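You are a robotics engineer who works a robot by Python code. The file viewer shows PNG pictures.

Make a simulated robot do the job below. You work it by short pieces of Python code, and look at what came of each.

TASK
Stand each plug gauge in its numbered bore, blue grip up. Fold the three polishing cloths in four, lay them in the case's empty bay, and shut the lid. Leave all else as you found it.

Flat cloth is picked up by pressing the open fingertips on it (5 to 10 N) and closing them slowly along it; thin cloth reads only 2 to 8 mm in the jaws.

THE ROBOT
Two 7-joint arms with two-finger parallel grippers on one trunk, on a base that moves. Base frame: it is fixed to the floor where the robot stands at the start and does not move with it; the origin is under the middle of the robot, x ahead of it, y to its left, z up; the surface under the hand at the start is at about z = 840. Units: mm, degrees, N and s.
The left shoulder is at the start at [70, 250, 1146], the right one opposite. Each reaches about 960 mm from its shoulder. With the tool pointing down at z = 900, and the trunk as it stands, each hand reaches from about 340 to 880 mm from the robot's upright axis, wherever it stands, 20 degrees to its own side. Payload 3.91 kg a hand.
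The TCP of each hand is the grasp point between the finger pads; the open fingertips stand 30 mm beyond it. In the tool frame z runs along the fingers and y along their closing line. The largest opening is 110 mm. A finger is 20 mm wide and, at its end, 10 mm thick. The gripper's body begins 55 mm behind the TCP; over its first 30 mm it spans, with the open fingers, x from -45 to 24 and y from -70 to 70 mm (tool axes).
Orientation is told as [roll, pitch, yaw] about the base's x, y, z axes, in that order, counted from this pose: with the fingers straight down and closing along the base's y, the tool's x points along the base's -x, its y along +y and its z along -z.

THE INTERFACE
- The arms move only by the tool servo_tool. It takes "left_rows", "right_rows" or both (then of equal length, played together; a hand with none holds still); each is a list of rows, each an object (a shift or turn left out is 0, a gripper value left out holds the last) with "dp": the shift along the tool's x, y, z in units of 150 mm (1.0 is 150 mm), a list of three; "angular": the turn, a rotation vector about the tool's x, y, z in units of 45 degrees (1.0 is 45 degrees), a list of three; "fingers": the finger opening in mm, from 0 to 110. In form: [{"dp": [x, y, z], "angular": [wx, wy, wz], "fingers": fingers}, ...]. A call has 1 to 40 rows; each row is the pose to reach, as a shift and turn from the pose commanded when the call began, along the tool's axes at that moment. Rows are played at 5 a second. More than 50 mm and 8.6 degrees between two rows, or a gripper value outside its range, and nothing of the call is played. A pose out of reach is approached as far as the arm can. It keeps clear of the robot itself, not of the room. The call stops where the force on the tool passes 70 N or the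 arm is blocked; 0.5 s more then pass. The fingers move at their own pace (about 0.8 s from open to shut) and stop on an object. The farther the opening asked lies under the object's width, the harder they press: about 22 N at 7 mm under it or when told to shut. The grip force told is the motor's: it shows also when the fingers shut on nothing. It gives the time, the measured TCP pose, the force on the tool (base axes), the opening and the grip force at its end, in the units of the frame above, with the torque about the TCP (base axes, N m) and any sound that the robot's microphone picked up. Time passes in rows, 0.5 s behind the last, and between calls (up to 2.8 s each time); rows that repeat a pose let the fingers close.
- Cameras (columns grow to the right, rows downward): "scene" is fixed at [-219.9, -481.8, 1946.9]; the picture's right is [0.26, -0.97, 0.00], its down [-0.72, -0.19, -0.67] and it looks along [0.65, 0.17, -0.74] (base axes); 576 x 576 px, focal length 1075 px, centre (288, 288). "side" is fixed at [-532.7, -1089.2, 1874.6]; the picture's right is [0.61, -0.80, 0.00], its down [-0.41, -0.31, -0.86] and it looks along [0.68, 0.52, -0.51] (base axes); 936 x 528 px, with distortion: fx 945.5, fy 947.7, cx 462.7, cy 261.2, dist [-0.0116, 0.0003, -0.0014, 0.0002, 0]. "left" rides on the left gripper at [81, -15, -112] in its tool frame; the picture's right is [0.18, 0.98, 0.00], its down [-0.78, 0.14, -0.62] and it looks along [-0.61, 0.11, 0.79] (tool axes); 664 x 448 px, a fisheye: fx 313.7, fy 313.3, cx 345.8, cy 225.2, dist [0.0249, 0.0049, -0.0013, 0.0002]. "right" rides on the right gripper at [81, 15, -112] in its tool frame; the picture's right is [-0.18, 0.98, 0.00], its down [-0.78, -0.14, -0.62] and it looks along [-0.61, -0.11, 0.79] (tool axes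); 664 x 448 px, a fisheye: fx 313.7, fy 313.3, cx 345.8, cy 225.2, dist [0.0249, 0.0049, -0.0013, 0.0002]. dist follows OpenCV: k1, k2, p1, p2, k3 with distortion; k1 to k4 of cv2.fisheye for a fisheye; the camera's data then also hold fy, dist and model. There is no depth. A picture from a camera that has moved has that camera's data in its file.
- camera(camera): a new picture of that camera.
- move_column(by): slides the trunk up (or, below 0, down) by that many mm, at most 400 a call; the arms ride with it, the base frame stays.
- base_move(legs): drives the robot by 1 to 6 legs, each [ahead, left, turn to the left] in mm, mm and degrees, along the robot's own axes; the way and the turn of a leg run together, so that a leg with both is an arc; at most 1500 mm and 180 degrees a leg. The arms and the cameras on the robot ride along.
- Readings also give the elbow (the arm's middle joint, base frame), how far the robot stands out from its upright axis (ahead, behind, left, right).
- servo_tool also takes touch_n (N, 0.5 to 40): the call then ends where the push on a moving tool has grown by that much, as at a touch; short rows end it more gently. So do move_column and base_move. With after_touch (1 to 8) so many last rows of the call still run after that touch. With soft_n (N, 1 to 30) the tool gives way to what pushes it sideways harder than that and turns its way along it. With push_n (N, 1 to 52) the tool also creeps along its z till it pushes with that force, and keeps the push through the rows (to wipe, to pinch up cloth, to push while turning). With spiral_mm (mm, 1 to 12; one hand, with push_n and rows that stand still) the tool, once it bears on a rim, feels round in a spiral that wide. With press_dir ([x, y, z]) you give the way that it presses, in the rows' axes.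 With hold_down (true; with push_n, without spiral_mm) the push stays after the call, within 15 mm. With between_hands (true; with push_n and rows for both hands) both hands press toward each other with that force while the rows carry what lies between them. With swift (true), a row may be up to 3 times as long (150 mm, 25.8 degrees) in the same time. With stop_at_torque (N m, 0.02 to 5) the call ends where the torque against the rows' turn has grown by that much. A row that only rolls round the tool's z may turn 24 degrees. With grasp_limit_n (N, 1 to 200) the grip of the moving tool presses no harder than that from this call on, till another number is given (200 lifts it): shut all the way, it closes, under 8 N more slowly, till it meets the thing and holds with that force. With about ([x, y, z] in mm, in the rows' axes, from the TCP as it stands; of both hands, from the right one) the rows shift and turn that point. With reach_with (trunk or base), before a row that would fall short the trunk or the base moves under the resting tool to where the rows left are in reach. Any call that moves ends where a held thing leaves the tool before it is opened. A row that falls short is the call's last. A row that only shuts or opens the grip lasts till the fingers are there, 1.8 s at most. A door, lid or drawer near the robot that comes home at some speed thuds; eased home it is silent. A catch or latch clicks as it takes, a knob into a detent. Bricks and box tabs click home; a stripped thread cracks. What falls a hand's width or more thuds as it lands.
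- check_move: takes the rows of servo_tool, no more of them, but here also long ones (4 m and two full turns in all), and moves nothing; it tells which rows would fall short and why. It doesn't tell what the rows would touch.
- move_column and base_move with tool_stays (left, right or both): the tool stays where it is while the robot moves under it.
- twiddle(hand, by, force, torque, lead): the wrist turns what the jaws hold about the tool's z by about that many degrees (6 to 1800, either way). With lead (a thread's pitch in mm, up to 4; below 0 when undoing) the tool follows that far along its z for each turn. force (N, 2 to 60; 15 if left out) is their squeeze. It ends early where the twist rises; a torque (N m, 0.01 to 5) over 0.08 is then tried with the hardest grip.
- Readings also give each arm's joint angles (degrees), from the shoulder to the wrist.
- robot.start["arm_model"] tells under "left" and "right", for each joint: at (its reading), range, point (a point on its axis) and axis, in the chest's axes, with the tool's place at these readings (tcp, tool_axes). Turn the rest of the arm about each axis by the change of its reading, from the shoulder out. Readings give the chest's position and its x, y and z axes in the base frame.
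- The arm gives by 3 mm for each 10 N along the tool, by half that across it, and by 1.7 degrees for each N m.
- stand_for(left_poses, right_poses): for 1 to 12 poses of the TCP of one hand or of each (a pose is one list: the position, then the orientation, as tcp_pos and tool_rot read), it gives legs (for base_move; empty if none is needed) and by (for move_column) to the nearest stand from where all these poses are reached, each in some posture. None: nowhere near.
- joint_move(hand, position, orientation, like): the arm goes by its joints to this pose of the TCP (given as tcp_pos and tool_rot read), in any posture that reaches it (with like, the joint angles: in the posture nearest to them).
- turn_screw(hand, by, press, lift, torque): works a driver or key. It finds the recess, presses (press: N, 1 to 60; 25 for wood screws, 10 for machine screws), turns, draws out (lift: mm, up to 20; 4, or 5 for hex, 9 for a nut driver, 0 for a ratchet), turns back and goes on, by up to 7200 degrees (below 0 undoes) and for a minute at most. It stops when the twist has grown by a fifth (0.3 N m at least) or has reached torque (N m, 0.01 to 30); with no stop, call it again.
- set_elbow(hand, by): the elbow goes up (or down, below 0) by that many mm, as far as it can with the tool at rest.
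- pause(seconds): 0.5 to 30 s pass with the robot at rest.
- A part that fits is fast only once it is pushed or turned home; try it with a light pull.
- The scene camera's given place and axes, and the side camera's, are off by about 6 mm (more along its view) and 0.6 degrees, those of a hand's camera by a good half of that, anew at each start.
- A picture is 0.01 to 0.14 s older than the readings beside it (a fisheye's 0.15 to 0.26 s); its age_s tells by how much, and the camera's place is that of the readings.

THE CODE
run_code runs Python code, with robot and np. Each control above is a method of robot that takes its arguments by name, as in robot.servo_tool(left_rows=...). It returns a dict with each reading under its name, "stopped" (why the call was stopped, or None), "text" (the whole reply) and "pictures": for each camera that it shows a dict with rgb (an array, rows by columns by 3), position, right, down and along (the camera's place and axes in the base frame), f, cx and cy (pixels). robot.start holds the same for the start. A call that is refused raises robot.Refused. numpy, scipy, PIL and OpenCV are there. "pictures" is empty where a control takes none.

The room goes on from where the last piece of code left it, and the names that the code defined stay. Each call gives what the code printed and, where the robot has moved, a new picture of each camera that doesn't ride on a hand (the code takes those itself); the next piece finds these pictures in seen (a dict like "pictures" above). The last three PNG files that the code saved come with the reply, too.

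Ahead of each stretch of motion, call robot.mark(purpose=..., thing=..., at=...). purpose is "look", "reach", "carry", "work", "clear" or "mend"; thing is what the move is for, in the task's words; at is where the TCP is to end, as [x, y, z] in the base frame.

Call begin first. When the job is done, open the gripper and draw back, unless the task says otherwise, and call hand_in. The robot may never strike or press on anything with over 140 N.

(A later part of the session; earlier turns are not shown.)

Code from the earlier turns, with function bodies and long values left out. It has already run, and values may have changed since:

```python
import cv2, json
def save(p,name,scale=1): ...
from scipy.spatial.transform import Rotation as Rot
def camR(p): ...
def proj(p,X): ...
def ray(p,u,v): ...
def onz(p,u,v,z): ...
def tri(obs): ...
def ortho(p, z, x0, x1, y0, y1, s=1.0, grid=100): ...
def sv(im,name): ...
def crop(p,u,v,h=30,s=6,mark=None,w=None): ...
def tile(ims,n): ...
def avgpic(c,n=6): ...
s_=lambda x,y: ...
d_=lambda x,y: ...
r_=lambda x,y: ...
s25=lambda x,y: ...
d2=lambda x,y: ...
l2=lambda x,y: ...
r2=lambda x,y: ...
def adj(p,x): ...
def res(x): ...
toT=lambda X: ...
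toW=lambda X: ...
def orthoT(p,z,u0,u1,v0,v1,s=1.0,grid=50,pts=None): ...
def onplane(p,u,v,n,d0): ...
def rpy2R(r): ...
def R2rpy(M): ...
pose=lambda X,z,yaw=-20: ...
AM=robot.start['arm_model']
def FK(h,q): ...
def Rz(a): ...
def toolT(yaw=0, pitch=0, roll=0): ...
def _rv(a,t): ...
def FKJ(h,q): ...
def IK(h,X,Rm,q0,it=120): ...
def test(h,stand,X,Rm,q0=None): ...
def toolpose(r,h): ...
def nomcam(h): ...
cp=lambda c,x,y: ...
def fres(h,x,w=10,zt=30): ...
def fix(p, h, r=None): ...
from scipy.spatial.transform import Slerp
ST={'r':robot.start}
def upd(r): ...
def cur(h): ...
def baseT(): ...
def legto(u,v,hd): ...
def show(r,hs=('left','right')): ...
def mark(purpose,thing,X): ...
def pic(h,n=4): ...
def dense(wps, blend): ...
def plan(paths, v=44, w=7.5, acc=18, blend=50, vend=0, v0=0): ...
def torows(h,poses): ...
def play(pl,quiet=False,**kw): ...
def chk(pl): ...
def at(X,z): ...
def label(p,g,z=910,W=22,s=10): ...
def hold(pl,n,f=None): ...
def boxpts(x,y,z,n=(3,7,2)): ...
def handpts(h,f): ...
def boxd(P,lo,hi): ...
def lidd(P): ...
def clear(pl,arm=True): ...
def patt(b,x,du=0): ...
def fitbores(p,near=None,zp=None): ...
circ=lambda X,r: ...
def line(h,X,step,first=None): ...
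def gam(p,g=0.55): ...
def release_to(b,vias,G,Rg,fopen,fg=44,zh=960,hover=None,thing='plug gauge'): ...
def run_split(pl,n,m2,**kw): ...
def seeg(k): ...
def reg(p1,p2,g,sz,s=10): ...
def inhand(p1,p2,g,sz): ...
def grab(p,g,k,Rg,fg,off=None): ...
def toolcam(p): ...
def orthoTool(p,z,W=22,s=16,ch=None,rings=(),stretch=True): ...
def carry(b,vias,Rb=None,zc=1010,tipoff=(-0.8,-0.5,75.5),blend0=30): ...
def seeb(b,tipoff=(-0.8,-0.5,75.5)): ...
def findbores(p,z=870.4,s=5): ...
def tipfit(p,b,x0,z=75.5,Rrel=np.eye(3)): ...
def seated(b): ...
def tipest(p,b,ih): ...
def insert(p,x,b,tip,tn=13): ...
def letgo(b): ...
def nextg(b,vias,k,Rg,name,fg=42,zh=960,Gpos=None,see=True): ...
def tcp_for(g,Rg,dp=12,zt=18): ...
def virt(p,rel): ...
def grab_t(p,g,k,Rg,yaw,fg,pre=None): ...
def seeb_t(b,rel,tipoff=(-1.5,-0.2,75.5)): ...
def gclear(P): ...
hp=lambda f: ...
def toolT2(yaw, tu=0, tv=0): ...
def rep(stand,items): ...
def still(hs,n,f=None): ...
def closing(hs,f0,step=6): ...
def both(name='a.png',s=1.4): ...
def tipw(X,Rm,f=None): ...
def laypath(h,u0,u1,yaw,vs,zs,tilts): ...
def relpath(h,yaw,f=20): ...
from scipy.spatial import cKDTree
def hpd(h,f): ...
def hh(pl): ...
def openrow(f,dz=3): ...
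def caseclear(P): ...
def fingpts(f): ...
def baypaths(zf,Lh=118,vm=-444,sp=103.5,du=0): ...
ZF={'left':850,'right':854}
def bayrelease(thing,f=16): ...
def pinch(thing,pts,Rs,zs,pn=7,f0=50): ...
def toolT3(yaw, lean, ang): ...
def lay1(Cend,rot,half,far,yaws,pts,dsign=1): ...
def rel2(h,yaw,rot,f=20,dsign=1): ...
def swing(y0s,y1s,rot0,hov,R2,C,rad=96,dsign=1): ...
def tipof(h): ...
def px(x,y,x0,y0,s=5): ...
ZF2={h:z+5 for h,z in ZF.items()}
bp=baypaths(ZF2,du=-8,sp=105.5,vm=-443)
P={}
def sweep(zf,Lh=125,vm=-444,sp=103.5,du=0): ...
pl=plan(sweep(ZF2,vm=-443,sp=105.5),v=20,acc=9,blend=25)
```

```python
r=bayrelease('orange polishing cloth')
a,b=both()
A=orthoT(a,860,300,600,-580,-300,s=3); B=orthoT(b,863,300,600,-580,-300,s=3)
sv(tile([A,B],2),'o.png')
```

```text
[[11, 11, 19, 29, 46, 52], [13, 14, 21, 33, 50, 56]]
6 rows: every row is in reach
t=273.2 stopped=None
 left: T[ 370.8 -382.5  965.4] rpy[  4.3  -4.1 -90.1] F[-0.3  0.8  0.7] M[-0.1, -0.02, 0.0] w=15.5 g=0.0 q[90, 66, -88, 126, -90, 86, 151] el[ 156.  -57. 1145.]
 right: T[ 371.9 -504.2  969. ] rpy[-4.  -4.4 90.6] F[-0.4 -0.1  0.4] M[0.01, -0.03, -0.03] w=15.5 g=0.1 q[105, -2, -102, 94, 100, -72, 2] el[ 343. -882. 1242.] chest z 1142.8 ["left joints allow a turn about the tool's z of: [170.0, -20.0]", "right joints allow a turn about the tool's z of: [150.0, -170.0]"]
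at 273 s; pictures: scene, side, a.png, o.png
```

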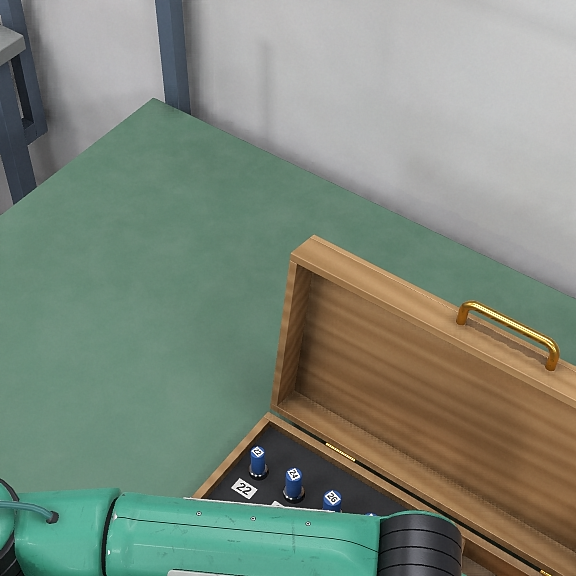

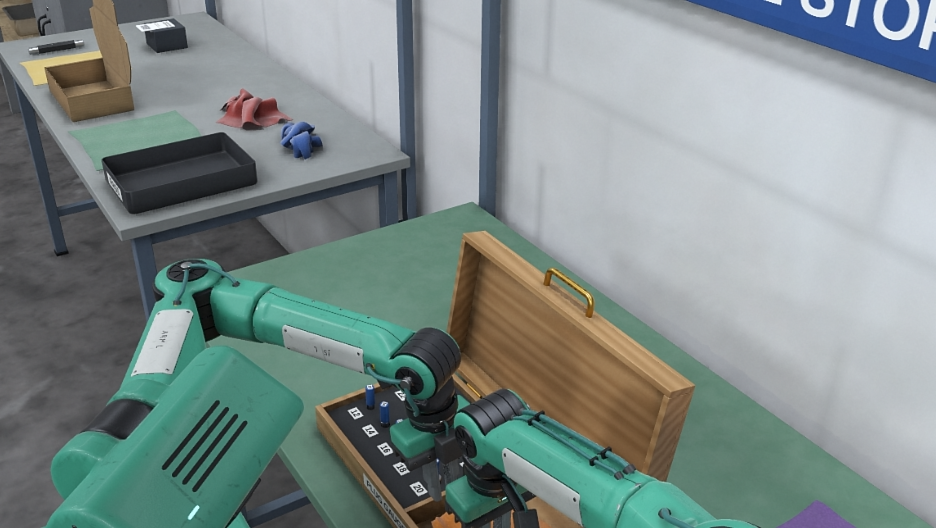

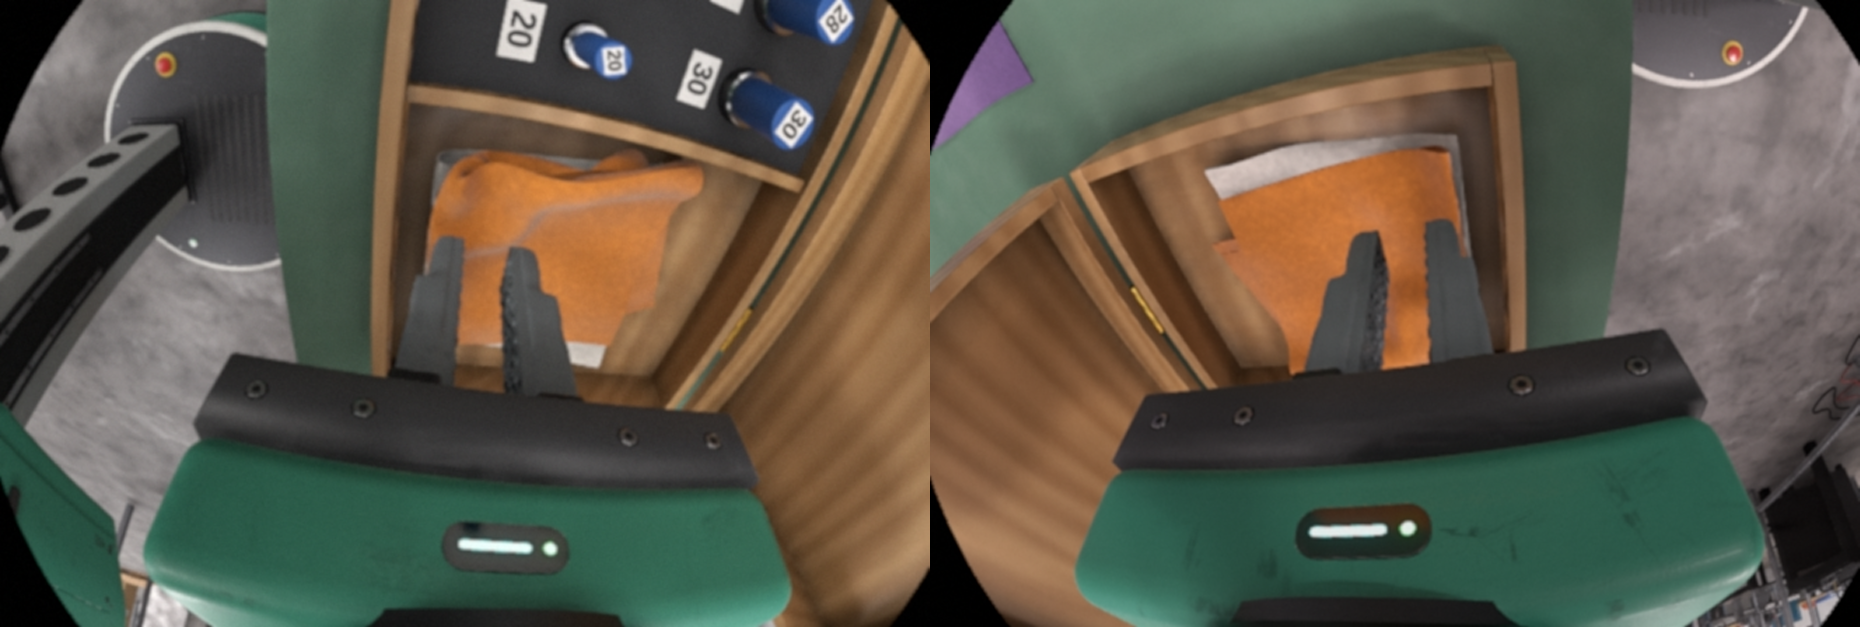

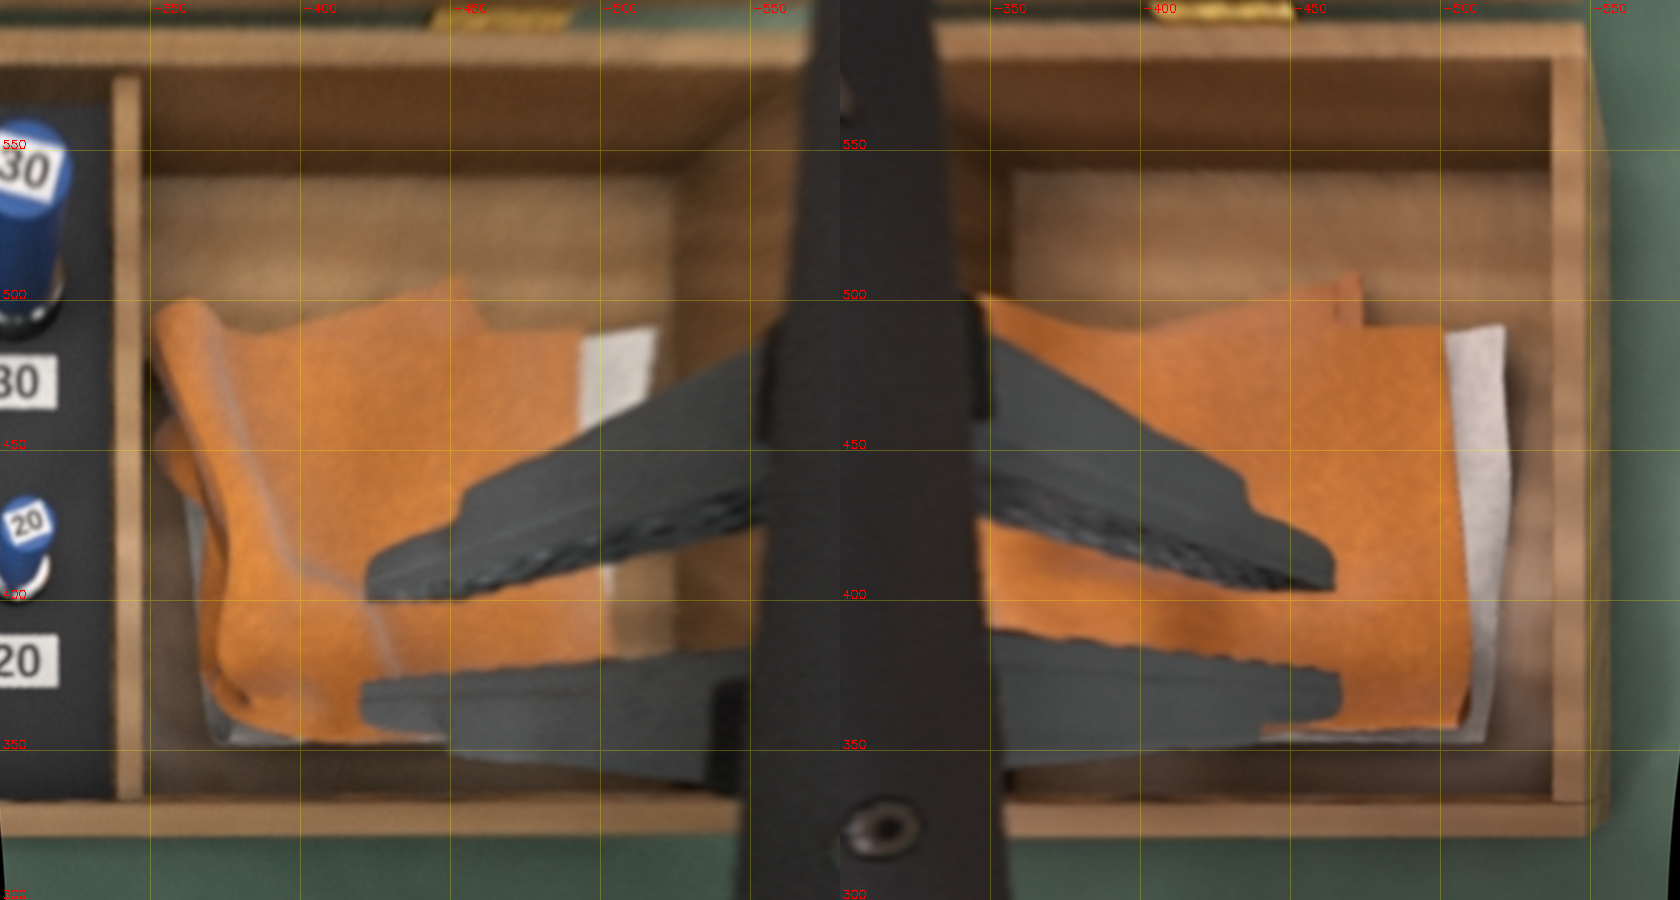

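```python
r=ST['r']; print([ (k,r[k]) for k in r if 'stand' in k or 'chest' in k])
print(AM['left']['range'] if 'range' in AM['left'] else AM['left'].keys())
s=seen['side']; sv(cv2.resize(s['rgb'][380:528,340:660],None,fx=4,fy=4,interpolation=cv2.INTER_CUBIC),'s.png')
```

```text
[('stands out', [530.0, 290.0, 680.0, 310.0]), ('chest position', [-322.9, -580.8, 1142.8]), ('chest axes', [[0.9332, -0.3592, -0.0036], [0.3592, 0.9333, -0.0019], [0.0041, 0.0005, 1.0]])]
[[-66.0, 170.0], [-23.0, 147.0], [-147.0, 147.0], [2.0, 144.0], [-164.0, 164.0], [-115.0, 115.0], [-172.0, 172.0]]
at 273 s; pictures: s.png
```

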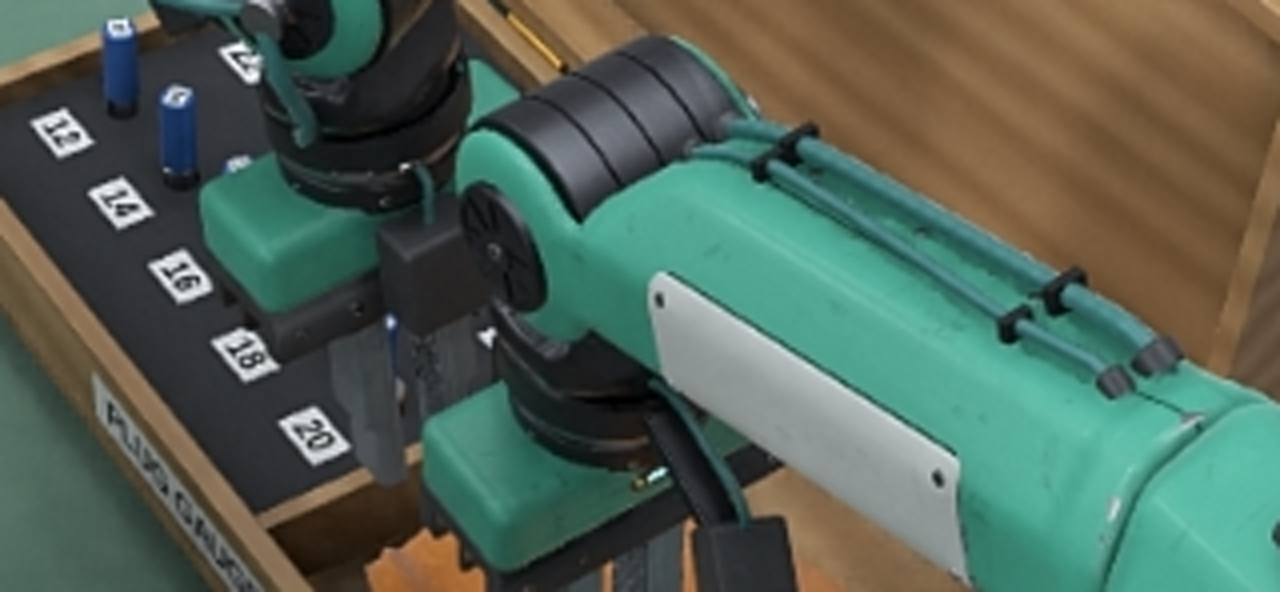

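```python
s=pic('side',3); im=cv2.resize(s['rgb'][380:528,340:660],None,fx=5,fy=5,interpolation=cv2.INTER_CUBIC).copy()
for h,col in (('left',(255,0,0)),('right',(255,255,0))):
    t,Rm=cur(h); sy=-1 if h=='left' else 1
    for nm,q in (('cam',[81,15*sy,-112]),('tcp',[0,0,0]),('-x',[-45,0,-100]),('+y',[0,70,-70]),('-y',[0,-70,-70]),('w',[0,0,-250])):
        uv=proj(s,toW(t+Rm@np.array(q,float))); c=(int((uv[0]-340+.5)*5),int((uv[1]-380+.5)*5))
        cv2.circle(im,c,5,col,2); cv2.putText(im,nm,(c[0]+6,c[1]),0,0.7,col,2)
sv(im,'s.png')
```

```text
at 273 s; pictures: s.png
```

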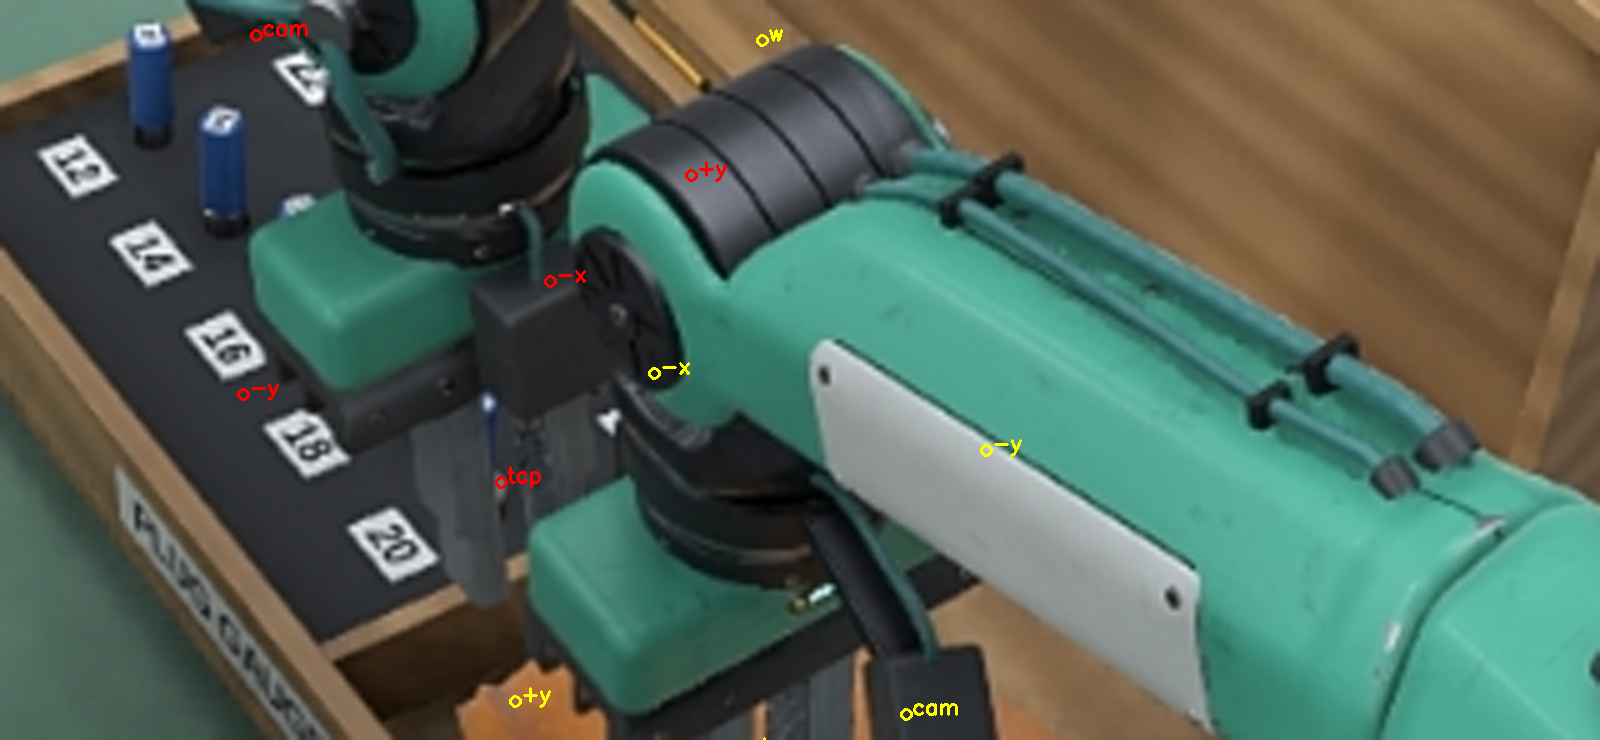

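```python
def armclear(pts): 
    P=np.vstack([np.linspace(pts[3],pts[5],14),np.linspace(pts[1],pts[3],8)]); return (lidd(P)-55).min()
qL0=[85,14,-96,95,-94,80,70]; qR0=[100,5,-110,70,90,-75,-120]
res=[]
for u in (0,25,50,75):
  for v in (-680,-720,-760,-800):
    for hd in (0,8,16):
      for ln in (5,):
        st=(u,v,hd,-4)
        XL,RL,_=tipw([637,-753,842],toolT2(180,-ln,0)); XR,RR,_=tipw([866,-753,845],toolT2(180,-ln,0))
        ql,el,ml,pl_=test('left',st,XL,RL,qL0); qr,er,mr,pr_=test('right',st,XR,RR,qR0)
        leg=np.hypot(u-290,v+1060)-290-25
        if er<1: print((u,v,hd),'leg',round(leg),'L',np.round(ql).astype(int),round(armclear(pl_)),np.round(pl_[3]).astype(int),'R',np.round(qr).astype(int),round(mr))
```

```text
(0, -680, 8) leg 163 L [ 85  -7 -97  62 -96  80  63] 34 [ 430 -437 1109] R [  85    3  -98   16   95  -78 -159] 13
(0, -680, 16) leg 163 L [ 83 -19 -93  51 -99  82  55] 55 [ 390 -463 1094] R [  88   24 -102   42   95  -76 -146] 26
(0, -720, 16) leg 132 L [ 84 -13 -95  58 -97  81  56] 54 [ 393 -461 1101] R [  87   19 -101   37   95  -77 -146] 26
(0, -760, 16) leg 102 L [ 85  -8 -96  63 -96  80  56] 55 [ 392 -463 1108] R [  86   13 -101   30   95  -77 -146] 26
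(0, -800, 16) leg 74 L [ 86  -3 -98  67 -95  79  55] 58 [ 387 -468 1114] R [  85    4  -99   18   95  -78 -150] 16
(25, -680, 8) leg 148 L [ 86  -6 -97  69 -96  80  68] 21 [ 455 -424 1112] R [  87   12 -101   36   95  -77 -148] 24
(25, -680, 16) leg 148 L [ 83 -17 -94  59 -99  82  61] 40 [ 417 -444 1096] R [  89   28 -103   52   94  -75 -140] 32
(25, -720, 8) leg 116 L [ 87   0 -99  74 -95  79  67] 22 [ 454 -426 1119] R [  86    7 -100   30   95  -77 -148] 24
(25, -720, 16) leg 116 L [ 84 -11 -96  65 -97  81  61] 40 [ 418 -444 1104] R [  88   24 -103   48   95  -76 -139] 33
(25, -760, 8) leg 85 L [  88    5 -100   79  -95   78   67] 26 [ 449 -429 1124] R [  85   -1  -99   20   94  -78 -151] 18
(25, -760, 16) leg 85 L [ 86  -6 -97  70 -96  80  60] 42 [ 415 -447 1112] R [  88   18 -102   43   95  -76 -139] 33
(25, -800, 16) leg 56 L [ 87  -1 -98  74 -95  79  59] 46 [ 409 -452 1118] R [  87   12 -101   37   95  -77 -139] 33
(50, -680, 0) leg 134 L [  88    6 -100   83  -95   78   78] -12 [ 516 -403 1129] R [  86    0  -99   29   94  -78 -151] 21
(50, -680, 8) leg 134 L [ 86  -4 -98  75 -96  80  72] 7 [ 480 -413 1116] R [  88   17 -102   48   94  -76 -141] 31
(50, -680, 16) leg 134 L [ 84 -14 -95  66 -99  82  65] 26 [ 442 -429 1099] R [  90   32 -104   61   93  -74 -135] 37
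(50, -720, 0) leg 101 L [  89   12 -101   88  -95   78   77] -9 [ 512 -405 1132] R [  85   -7  -98   20   93  -79 -153] 16
(50, -720, 8) leg 101 L [ 88   1 -99  80 -95  79  72] 9 [ 478 -415 1123] R [  88   12 -102   44   94  -76 -140] 32
(50, -720, 16) leg 101 L [ 85  -9 -97  71 -97  81  65] 27 [ 442 -430 1107] R [  90   27 -104   57   94  -75 -134] 38
(50, -760, 8) leg 69 L [  88    7 -100   84  -95   78   71] 13 [ 472 -419 1128] R [  87    6 -101   37   94  -77 -141] 29
(50, -760, 16) leg 69 L [ 86  -4 -98  76 -96  79  65] 30 [ 439 -433 1115] R [  89   22 -103   53   94  -75 -133] 39
(50, -800, 8) leg 39 L [  89   12 -101   88  -95   77   69] 18 [ 463 -423 1131] R [  86   -1 -100   29   94  -78 -143] 22
(50, -800, 16) leg 39 L [ 87   1 -99  80 -95  78  63] 34 [ 431 -438 1121] R [  88   16 -103   48   94  -76 -133] 39
(75, -680, 0) leg 122 L [  89    7 -101   88  -96   78   82] -25 [ 541 -397 1131] R [  87    6 -101   43   94  -77 -143] 29
(75, -680, 8) leg 122 L [ 87  -3 -99  80 -96  80  76] -7 [ 505 -405 1119] R [  89   21 -103   57   94  -75 -136] 36
(75, -680, 16) leg 122 L [ 84 -13 -96  72 -99  82  70] 12 [ 468 -417 1101] R [  91   35 -105   68   92  -74 -131] 41
(75, -720, 0) leg 87 L [  89   13 -102   93  -96   78   81] -22 [ 536 -399 1135] R [  87    1 -100   38   93  -77 -143] 24
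(75, -720, 8) leg 87 L [  88    3 -100   85  -96   79   76] -5 [ 502 -407 1126] R [  89   16 -103   53   94  -75 -135] 37
(75, -720, 16) leg 87 L [ 86  -7 -97  77 -97  81  69] 14 [ 467 -418 1111] R [  90   30 -104   65   93  -74 -129] 41
(75, -760, 0) leg 54 L [  90   18 -102   97  -97   77   80] -17 [ 528 -402 1137] R [  86   -6  -99   30   92  -78 -144] 17
(75, -760, 8) leg 54 L [  89    8 -101   89  -96   78   75] 0 [ 496 -410 1131] R [  88   11 -102   48   94  -76 -134] 34
(75, -760, 16) leg 54 L [ 87  -2 -99  82 -96  79  69] 18 [ 462 -422 1119] R [  90   25 -104   61   93  -75 -128] 40
(75, -800, 0) leg 22 L [  90   24 -102  100  -97   77   78] -11 [ 516 -405 1137] R [  84  -15  -97   16   91  -79 -149] 8
(75, -800, 8) leg 22 L [  89   13 -101   93  -96   77   73] 6 [ 486 -415 1134] R [  87    5 -101   42   94  -77 -135] 28
(75, -800, 16) leg 22 L [  88    3 -100   85  -96   78   67] 23 [ 453 -427 1125] R [  89   20 -104   56   93  -75 -127] 40
at 273 s; pictures: none, as the robot has not moved
```

```python
ZF3={h:z+10 for h,z in ZF.items()}
bp=baypaths(ZF3,du=-8,sp=105.5,vm=-443); sw=sweep(ZF3,vm=-443,sp=105.5)
for st in [(0,-720,16,-4),(0,-680,16,-4),(-15,-700,18,-4),(-20,-680,20,-4),(0,-700,12,-4)]:
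    print(st)
    for nm,PL,PR in (('pinch1',tipw([637,-753,842],toolT2(180,-5,0)),tipw([866,-753,845],toolT2(180,-5,0))),
                     ('pinch2',tipw([480,-715,843],toolT2(270,0,4)),tipw([480,-820,847],toolT2(90,0,-4))),
                     ('bay0',bp['left'][1],bp['right'][1]),('bay1',sw['left'][-1],sw['right'][-1])):
        ql,el,ml,pl_=test('left',st,PL[0],PL[1],[88,30,-92,100,-95,80,70 if nm=='pinch1' else 150]); qr,er,mr,pr_=test('right',st,PR[0],PR[1],[100,10,-105,80,95,-75,-130 if nm=='pinch1' else 0])
        print('  ',nm,'L',np.round(ql).astype(int),round(el),round(ml),round(armclear(pl_)),'R',np.round(qr).astype(int),round(er),round(mr),round(armclear(pr_)),np.round(pr_[3]).astype(int))
```

```text
(0, -720, 16, -4)
   pinch1 L [ 84 -13 -95  58 -97  81  56] 0 10 54 R [  87   19 -101   37   95  -77 -146] 0 26 218 [ 532 -940 1121]
   pinch2 L [  74    4  -85   96 -104   91  165] 0 7 101 R [  93   58 -107  129   82  -74   -3] 0 15 251 [  441 -1195  1148]
   bay0 L [100  46 -94 109 -90  78 137] 0 35 110 R [ 109    8 -103   96   93  -78   13] 0 31 111 [ 507 -873 1268]
   bay1 L [  79   61  -89  134 -112   75  149] 0 10 229 R [  98   -1 -105  111   76  -80   39] 0 22 171 [ 507 -809 1193]
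(0, -680, 16, -4)
   pinch1 L [ 83 -19 -93  51 -99  82  55] 0 4 55 R [  88   24 -101   42   95  -76 -146] 0 26 218 [ 531 -936 1124]
   pinch2 L [  71   -2  -83   91 -107   94  165] 0 7 98 R [  92   65 -107  130   82  -74   -8] 0 14 251 [  408 -1190  1145]
   bay0 L [100  42 -94 110 -91  78 143] 0 29 110 R [ 110   14 -103  103   93  -77   13] 0 37 111 [ 510 -871 1273]
   bay1 L [  72   55  -82  136 -116   82  154] 0 8 229 R [ 100    4 -107  118   75  -79   42] 0 26 166 [ 515 -799 1205]
(-15, -700, 18, -4)
   pinch1 L [ 82 -21 -93  46 -99  82  50] 0 2 69 R [  87   22 -101   36   95  -77 -148] 0 24 215 [ 524 -927 1120]
   pinch2 L [  79   -2  -90   89 -100   86  163] 0 9 105 R [  92   64 -107  128   82  -74   -7] 0 16 251 [  415 -1191  1146]
   bay0 L [ 99  39 -94 105 -90  78 138] 0 34 110 R [ 109   14 -104   99   93  -77   12] 0 37 111 [ 503 -873 1269]
   bay1 L [  78   54  -87  131 -113   77  150] 0 13 229 R [  99    5 -107  115   76  -79   40] 0 28 172 [ 505 -806 1204]
(-20, -680, 20, -4)
   pinch1 L [  81  -23  -91   38 -100   82   47] 73 0 27 R [  87   28 -101   40   95  -76 -148] 0 24 215 [ 525 -928 1123]
   pinch2 L [ 80  -7 -91  84 -99  85 162] 0 10 108 R [  92   71 -106  130   82  -74  -11] 0 14 251 [  395 -1188  1144]
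   bay0 L [ 99  34 -94 103 -90  77 139] 0 33 110 R [ 110   19 -105  103   92  -77   13] 0 38 111 [ 507 -872 1270]
   bay1 L [  76   48  -85  130 -114   80  152] 0 14 229 R [ 101    9 -109  119   75  -78   42] 0 25 168 [ 511 -799 1211]
(0, -700, 12, -4)
   pinch1 L [ 85 -10 -96  60 -97  81  60] 0 13 43 R [  86   12 -100   29   95  -77 -151] 0 21 211 [ 516 -911 1115]
   pinch2 L [  68    5  -79   97 -110   98  166] 0 6 96 R [  93   56 -107  127   83  -73   -7] 0 17 251 [  419 -1191  1150]
   bay0 L [100  50 -94 113 -91  79 142] 0 30 110 R [ 108    6 -102   96   93  -77   11] 0 29 111 [ 494 -875 1266]
   bay1 L [  75   64  -85  138 -114   78  153] 0 6 229 R [  97   -2 -104  112   75  -81   37] 0 21 176 [ 498 -816 1189]
at 273 s; pictures: none, as the robot has not moved
```

```python
NS=(0,-725,15); b0=baseT()
def back(X,Rm,F):  # pose at the new stand -> same arm pose at the present stand
    Rr=Rz(b0[2]-NS[2]); return (Rr@(X-[NS[0],NS[1],0])+[b0[0],b0[1],0],Rr@Rm,F)
HV={'left':tipw([634,-753,925],toolT2(180,-4,0),50),'right':tipw([858,-753,928],toolT2(180,-5,0),50)}
HB={h:back(*HV[h]) for h in HV}; print({h:np.round(HB[h][0]) for h in HB})
P={'left':[([385,-470,995],toolT2(258,0,2),22),([440,-670,990],toolT(215),36),HB['left']],
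   'right':[([412,-610,998],toolT2(97,0,-2),22),([560,-800,992],toolT(128),36),HB['right']]}
pl=plan(P,v=44,acc=14,blend=80)
clear(pl); hh(pl); r=chk(pl)
# the drive
leg=legto(*NS); print(leg)
for h in ('left','right'):
    q=ST['r'][h+'_joint angles']; c=toT(ST['r']['chest position']); Rc=Rz(b0[2])
    for X,Rm,F in pl[h]: q,e_,m,pts=IK(h,Rc.T@(X-c),Rc.T@Rm,q,12)
    out=[]
    for s_ in np.linspace(0,1,6):
        bb=b0+(np.array(NS)-b0)*s_; out.append(round(armclear(pts@Rz(bb[2]).T+[bb[0],bb[1],c[2]])))
    print(h,np.round(q),out)
```

```text
{'left': array([ 490., -862.,  955.]), 'right': array([ 705., -925.,  958.])}
clearance hand/arm/joint margin {'left': (87, 147, 12), 'right': (98, 149, 22)}
hand-hand [40, 38, 37, 35, 29, 20, 19, 22, 29, 40, 42, 45, 53, 63, 57, 56, 60, 64, 67]
19 rows: every row is in reach
[100.57105457972655, -78.7634621382758, 16.2]
left [ 95. -11. -98.  61. -84.  82.  57.] [183, 158, 134, 111, 88, 66]
right [  95.   20. -103.   42.   99.  -82. -143.] [317, 291, 267, 247, 231, 217]
at 273 s; pictures: scene, side
```

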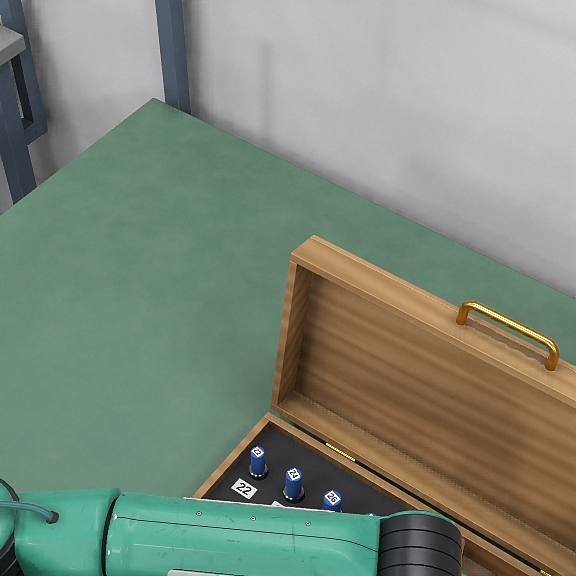

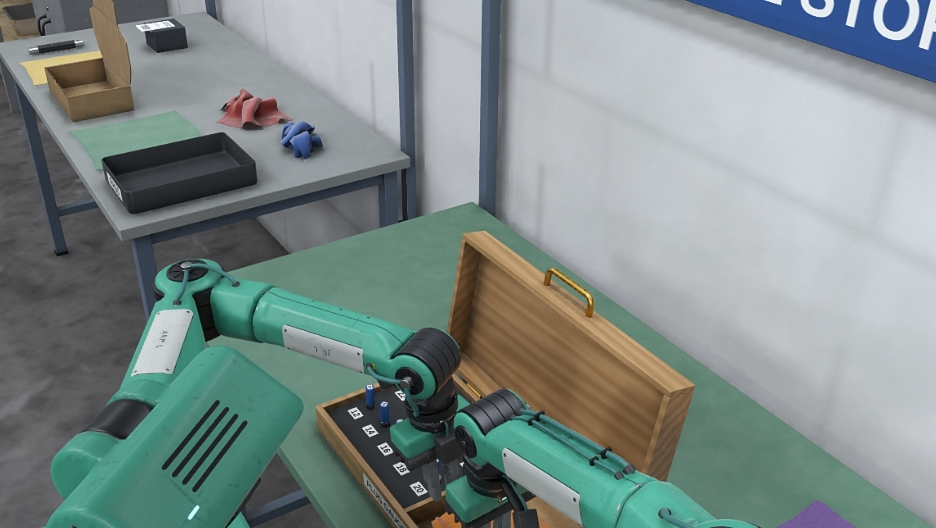

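```python
def segs(pts): return np.vstack([np.linspace(pts[1],pts[3],20),np.linspace(pts[3],pts[5],30)])
def armgap(pl_,pr_,XL,XR):
    A=np.vstack([segs(pl_),np.linspace(pl_[5],XL,10)[:7]]); B=np.vstack([segs(pr_),np.linspace(pr_[5],XR,10)[:7]])
    return cKDTree(A).query(B)[0].min()
for st in [(0,-725,15,-4),(5,-750,16,-4),(15,-760,15,-4),(20,-780,15,-4),(10,-780,18,-4),(25,-760,18,-4)]:
    for lL,lR in ((4,5),(7,3)):
        XL,RL,_=tipw([637,-753,842],toolT2(180,-lL,0)); XR,RR,_=tipw([866,-753,845],toolT2(180,-lR,0))
        ql,el,ml,pl_=test('left',st,XL,RL,qL0); qr,er,mr,pr_=test('right',st,XR,RR,qR0)
        PR=sw['right'][-1]; qb,eb,mb,_=test('right',st,PR[0],PR[1],[100,10,-105,80,95,-75,0])
        PL=sw['left'][-1]; qc,ec,mc,_=test('left',st,PL[0],PL[1],[88,30,-92,100,-95,80,150])
        print(st,lL,lR,'gap',round(armgap(pl_,pr_,XL,XR)),'lid',round(armclear(pl_)),'J4',round(qr[3]),round(er),'leg',round(np.hypot(st[0]-290,st[1]+1060)-315),'bay',round(mb),round(mc),np.round(pl_[5]),np.round(pr_[3]),np.round(pr_[5]))
```

```text
(0, -725, 15, -4) 4 5 gap 115 lid 50 J4 34 0 leg 128 bay 21 9 [ 622. -753. 1061.] [ 528. -933. 1119.] [ 847. -753. 1064.]
(0, -725, 15, -4) 7 3 gap 115 lid 53 J4 29 0 leg 128 bay 21 9 [ 610. -753. 1060.] [ 527. -918. 1115.] [ 855. -753. 1065.]
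(5, -750, 16, -4) 4 5 gap 124 lid 51 J4 35 0 leg 106 bay 19 10 [ 622. -753. 1061.] [ 536. -947. 1120.] [ 847. -753. 1064.]
(5, -750, 16, -4) 7 3 gap 125 lid 54 J4 30 0 leg 106 bay 19 10 [ 610. -753. 1060.] [ 535. -933. 1117.] [ 855. -753. 1065.]
(15, -760, 15, -4) 4 5 gap 129 lid 44 J4 36 0 leg 92 bay 16 9 [ 622. -753. 1061.] [ 542. -956. 1121.] [ 847. -753. 1064.]
(15, -760, 15, -4) 7 3 gap 131 lid 47 J4 32 0 leg 92 bay 16 9 [ 610. -753. 1060.] [ 541. -943. 1118.] [ 855. -753. 1065.]
(20, -780, 15, -4) 4 5 gap 132 lid 43 J4 35 0 leg 74 bay 14 9 [ 622. -753. 1061.] [ 546. -962. 1120.] [ 847. -753. 1064.]
(20, -780, 15, -4) 7 3 gap 135 lid 46 J4 31 0 leg 74 bay 14 9 [ 610. -753. 1060.] [ 544. -949. 1117.] [ 855. -753. 1065.]
(10, -780, 18, -4) 4 5 gap 134 lid 55 J4 37 0 leg 81 bay 17 13 [ 622. -753. 1061.] [ 549. -965. 1122.] [ 847. -753. 1064.]
(10, -780, 18, -4) 7 3 gap 138 lid 58 J4 33 0 leg 81 bay 17 13 [ 610. -753. 1060.] [ 547. -953. 1119.] [ 855. -753. 1065.]
(25, -760, 18, -4) 4 5 gap 147 lid 46 J4 47 0 leg 85 bay 18 9 [ 622. -753. 1061.] [ 565. -984. 1130.] [ 847. -753. 1064.]
(25, -760, 18, -4) 7 3 gap 153 lid 49 J4 44 0 leg 85 bay 18 9 [ 610. -753. 1060.] [ 565. -975. 1128.] [ 855. -753. 1065.]
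at 273 s; pictures: none, as the robot has not moved
```

```python
NS=(16,-745,18); b0=baseT()
HV={'left':tipw([634,-753,925],toolT2(180,-5,0),50),'right':tipw([862,-753,928],toolT2(180,-4,0),50)}
HB={h:back(*HV[h]) for h in HV}; print({h:np.round(HB[h][0]) for h in HB})
P={'left':[([380,-455,995],toolT2(260,0,2),22),([420,-650,990],toolT(215),36),HB['left']],
   'right':[([412,-620,998],toolT2(95,0,-2),22),([560,-810,992],toolT(125),36),HB['right']]}
pl=plan(P,v=44,acc=14,blend=80)
def simarms(pl,b=None):
    b=baseT() if b is None else b; c=toT(ST['r']['chest position']); Rc=Rz(b[2]); out={}
    for h in pl:
        q=ST['r'][h+'_joint angles']; L_=[]
        for X,Rm,F in pl[h]:
            q,e_,m,pts=IK(h,Rc.T@(X-c),Rc.T@Rm,q,12); L_.append((q,pts@Rc.T+c,X))
        out[h]=L_
    if len(out)==2: print('arm-arm',[round(armgap(l[1],r_[1],l[2],r_[2])) for l,r_ in zip(out['left'],out['right'])])
    print({h:np.round(out[h][-1][0]).astype(int).tolist() for h in out}); return out
clear(pl); hh(pl); r=chk(pl); o=simarms(pl)
leg=legto(*NS); print(leg)
```

```text
{'left': array([ 470., -869.,  955.]), 'right': array([ 685., -944.,  958.])}
clearance hand/arm/joint margin {'left': (99, 158, 12), 'right': (103, 154, 22)}
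hand-hand [42, 45, 51, 59, 59, 51, 46, 50, 55, 61, 72, 70, 73, 80, 84, 75, 71, 72, 75, 76]
20 rows: every row is in reach
arm-arm [134, 140, 151, 164, 172, 175, 179, 186, 193, 195, 198, 201, 204, 202, 195, 185, 172, 158, 149, 145]
{'left': [96, -11, -98, 66, -85, 81, 58], 'right': [96, 24, -104, 49, 99, -82, -138]}
[111.5751291673633, -103.7056714287592, 19.2]
at 273 s; pictures: scene, side
```

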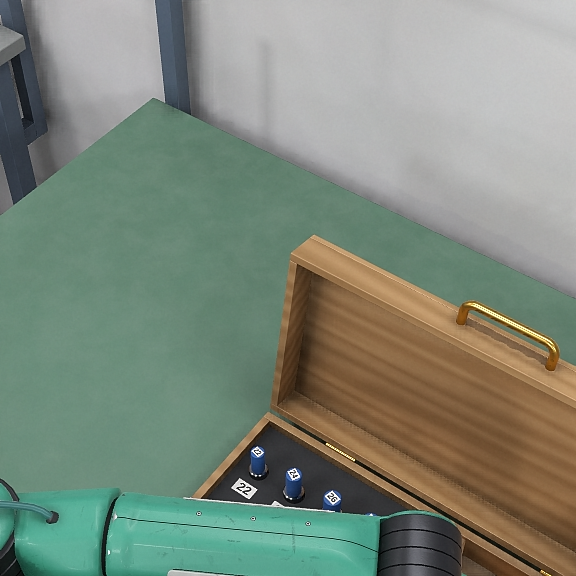

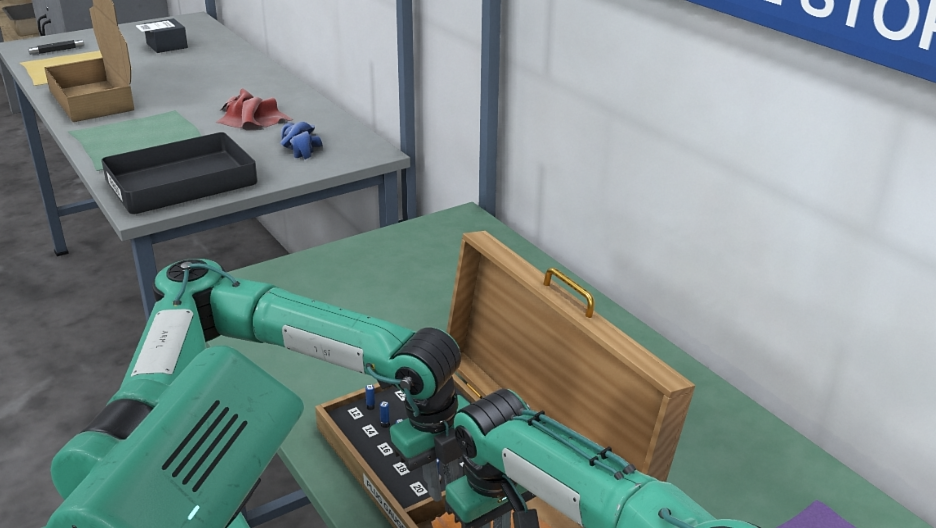

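```python
mark('reach','purple polishing cloth',HV['left'][0])
r=play(pl)
b0=baseT(); c=toT(ST['r']['chest position'])
for h in ('left','right'):
    x,Rc,pts,J=FKJ(h,np.array(ST['r'][h+'_joint angles'],float))
    print(h,[round(armclear(pts@Rz(bb[2]).T+[bb[0],bb[1],c[2]])) for bb in [b0+(np.array(NS)-b0)*s_ for s_ in np.linspace(0,1,6)]])
a,b=both()
s=pic('side',3); sv(cv2.resize(s['rgb'][400:528,360:680],None,fx=5,fy=5,interpolation=cv2.INTER_CUBIC),'s.png')
```

```text
t=278.3 stopped=None
 left: T[ 469.1 -868.6  952.9] rpy[ -0.1   4.7 160.8] F[-0.1  0.6  0.4] M[-0.07, -0.01, 0.0] w=48.4 g=0.1 q[91, -10, -91, 68, -93, 87, 59] el[ 355. -504. 1149.]
 right: T[ 684.8 -945.   959. ] rpy[  0.3   4.  160.3] F[-0.2 -0.2  0.2] M[0.02, -0.0, -0.02] w=48.4 g=0.1 q[96, 25, -103, 51, 98, -83, -136] el[  321. -1070.  1179.] chest z 1143.2 ["left joints allow a turn about the tool's z of: [230.0, -110.0]", "right joints allow a turn about the tool's z of: [310.0, -30.0]"]
left [183, 159, 134, 110, 86, 63]
right [333, 302, 274, 252, 234, 221]
at 278 s; pictures: scene, side, a.png, s.png
```

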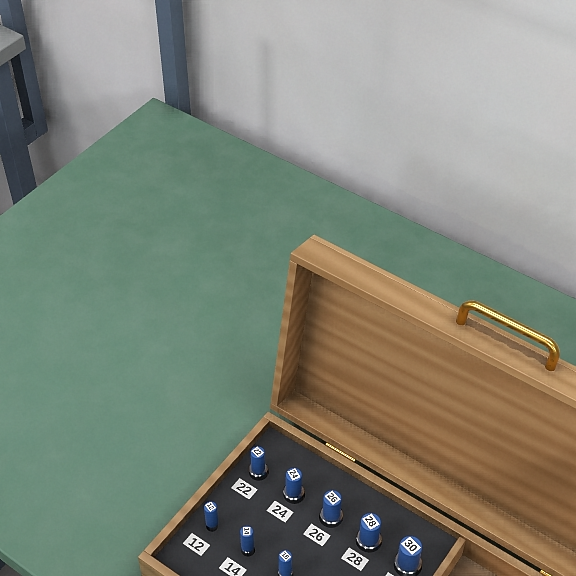

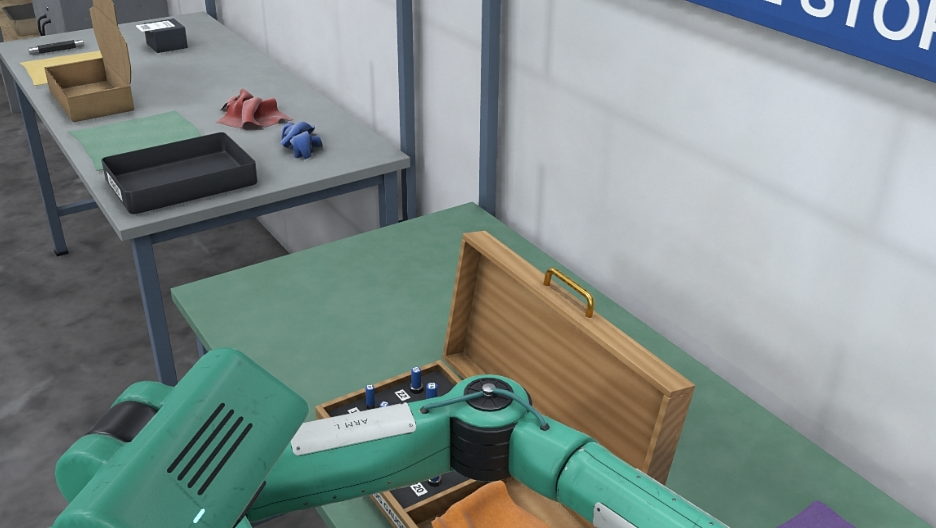

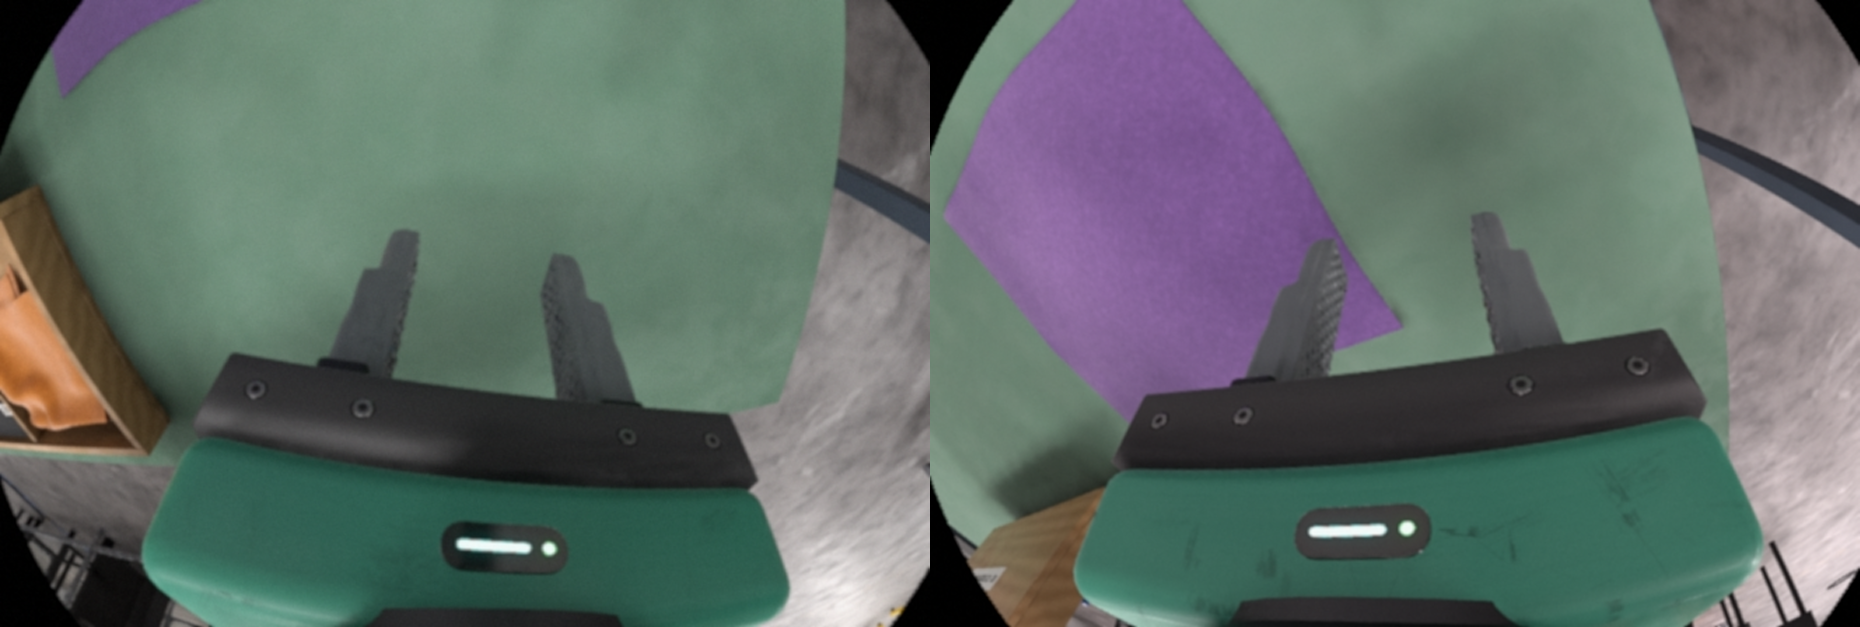

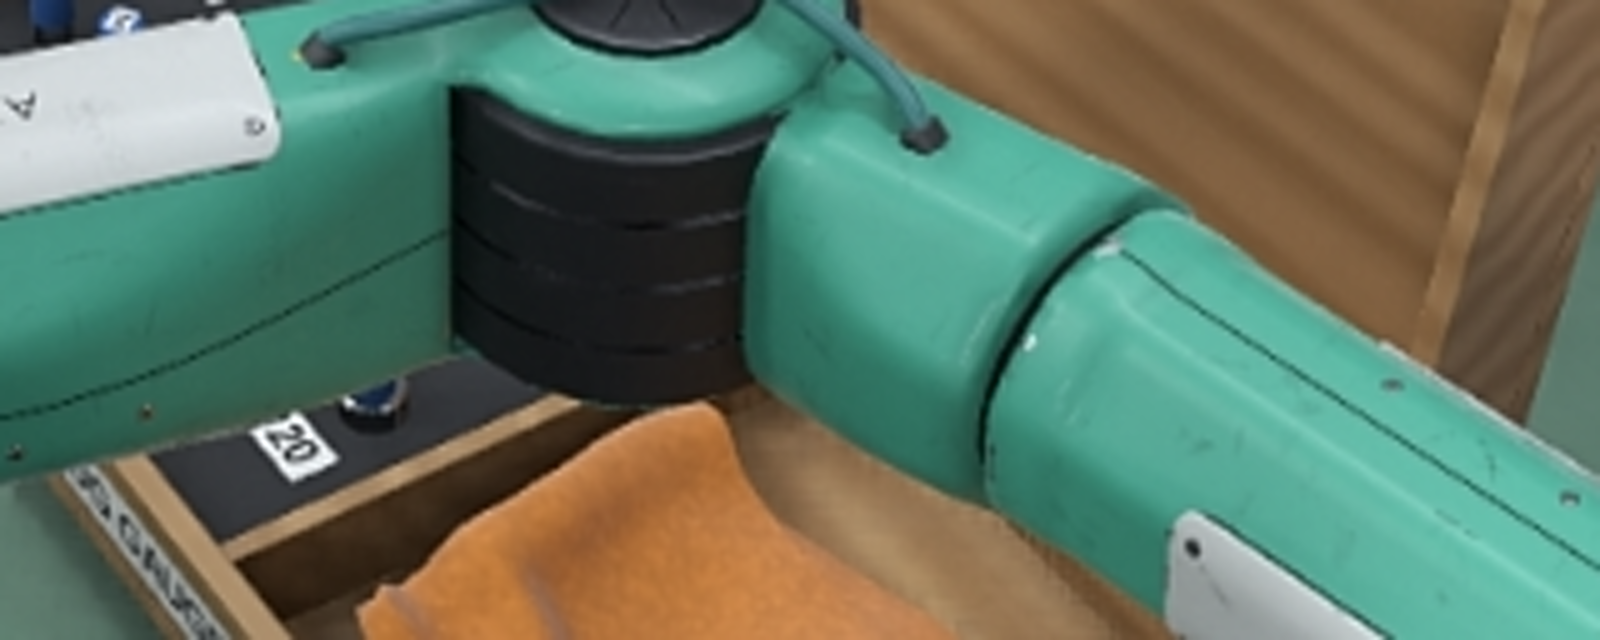

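```python
r=upd(robot.base_move(legs=[legto(*NS)])); show(r); print(baseT())
a,b=both()
A=orthoT(a,840.5,560,940,-940,-570,s=2.4); B=orthoT(b,844,560,940,-940,-570,s=2.4)
sv(tile([A,B],2),'o.png')
```

```text
t=280.4 stopped=None
 left: T[ 629.5 -746.2  953.2] rpy[  -0.1    4.7 -179.6] F[-0.4  0.4  0.6] M[-0.06, -0.04, 0.0] w=48.4 g=0.1 q[91, -10, -91, 68, -93, 87, 59] el[ 400. -441. 1149.]
 right: T[ 858.2 -746.   959.5] rpy[   0.2    4.  -179.6] F[-0.  -0.2  0.3] M[0.03, 0.01, -0.02] w=48.4 g=0.1 q[96, 25, -103, 52, 98, -83, -136] el[ 559. -985. 1179.] chest z 1143.3 []
[  15.8 -739.8   18.6]
at 280 s; pictures: scene, side, a.png, o.png
```

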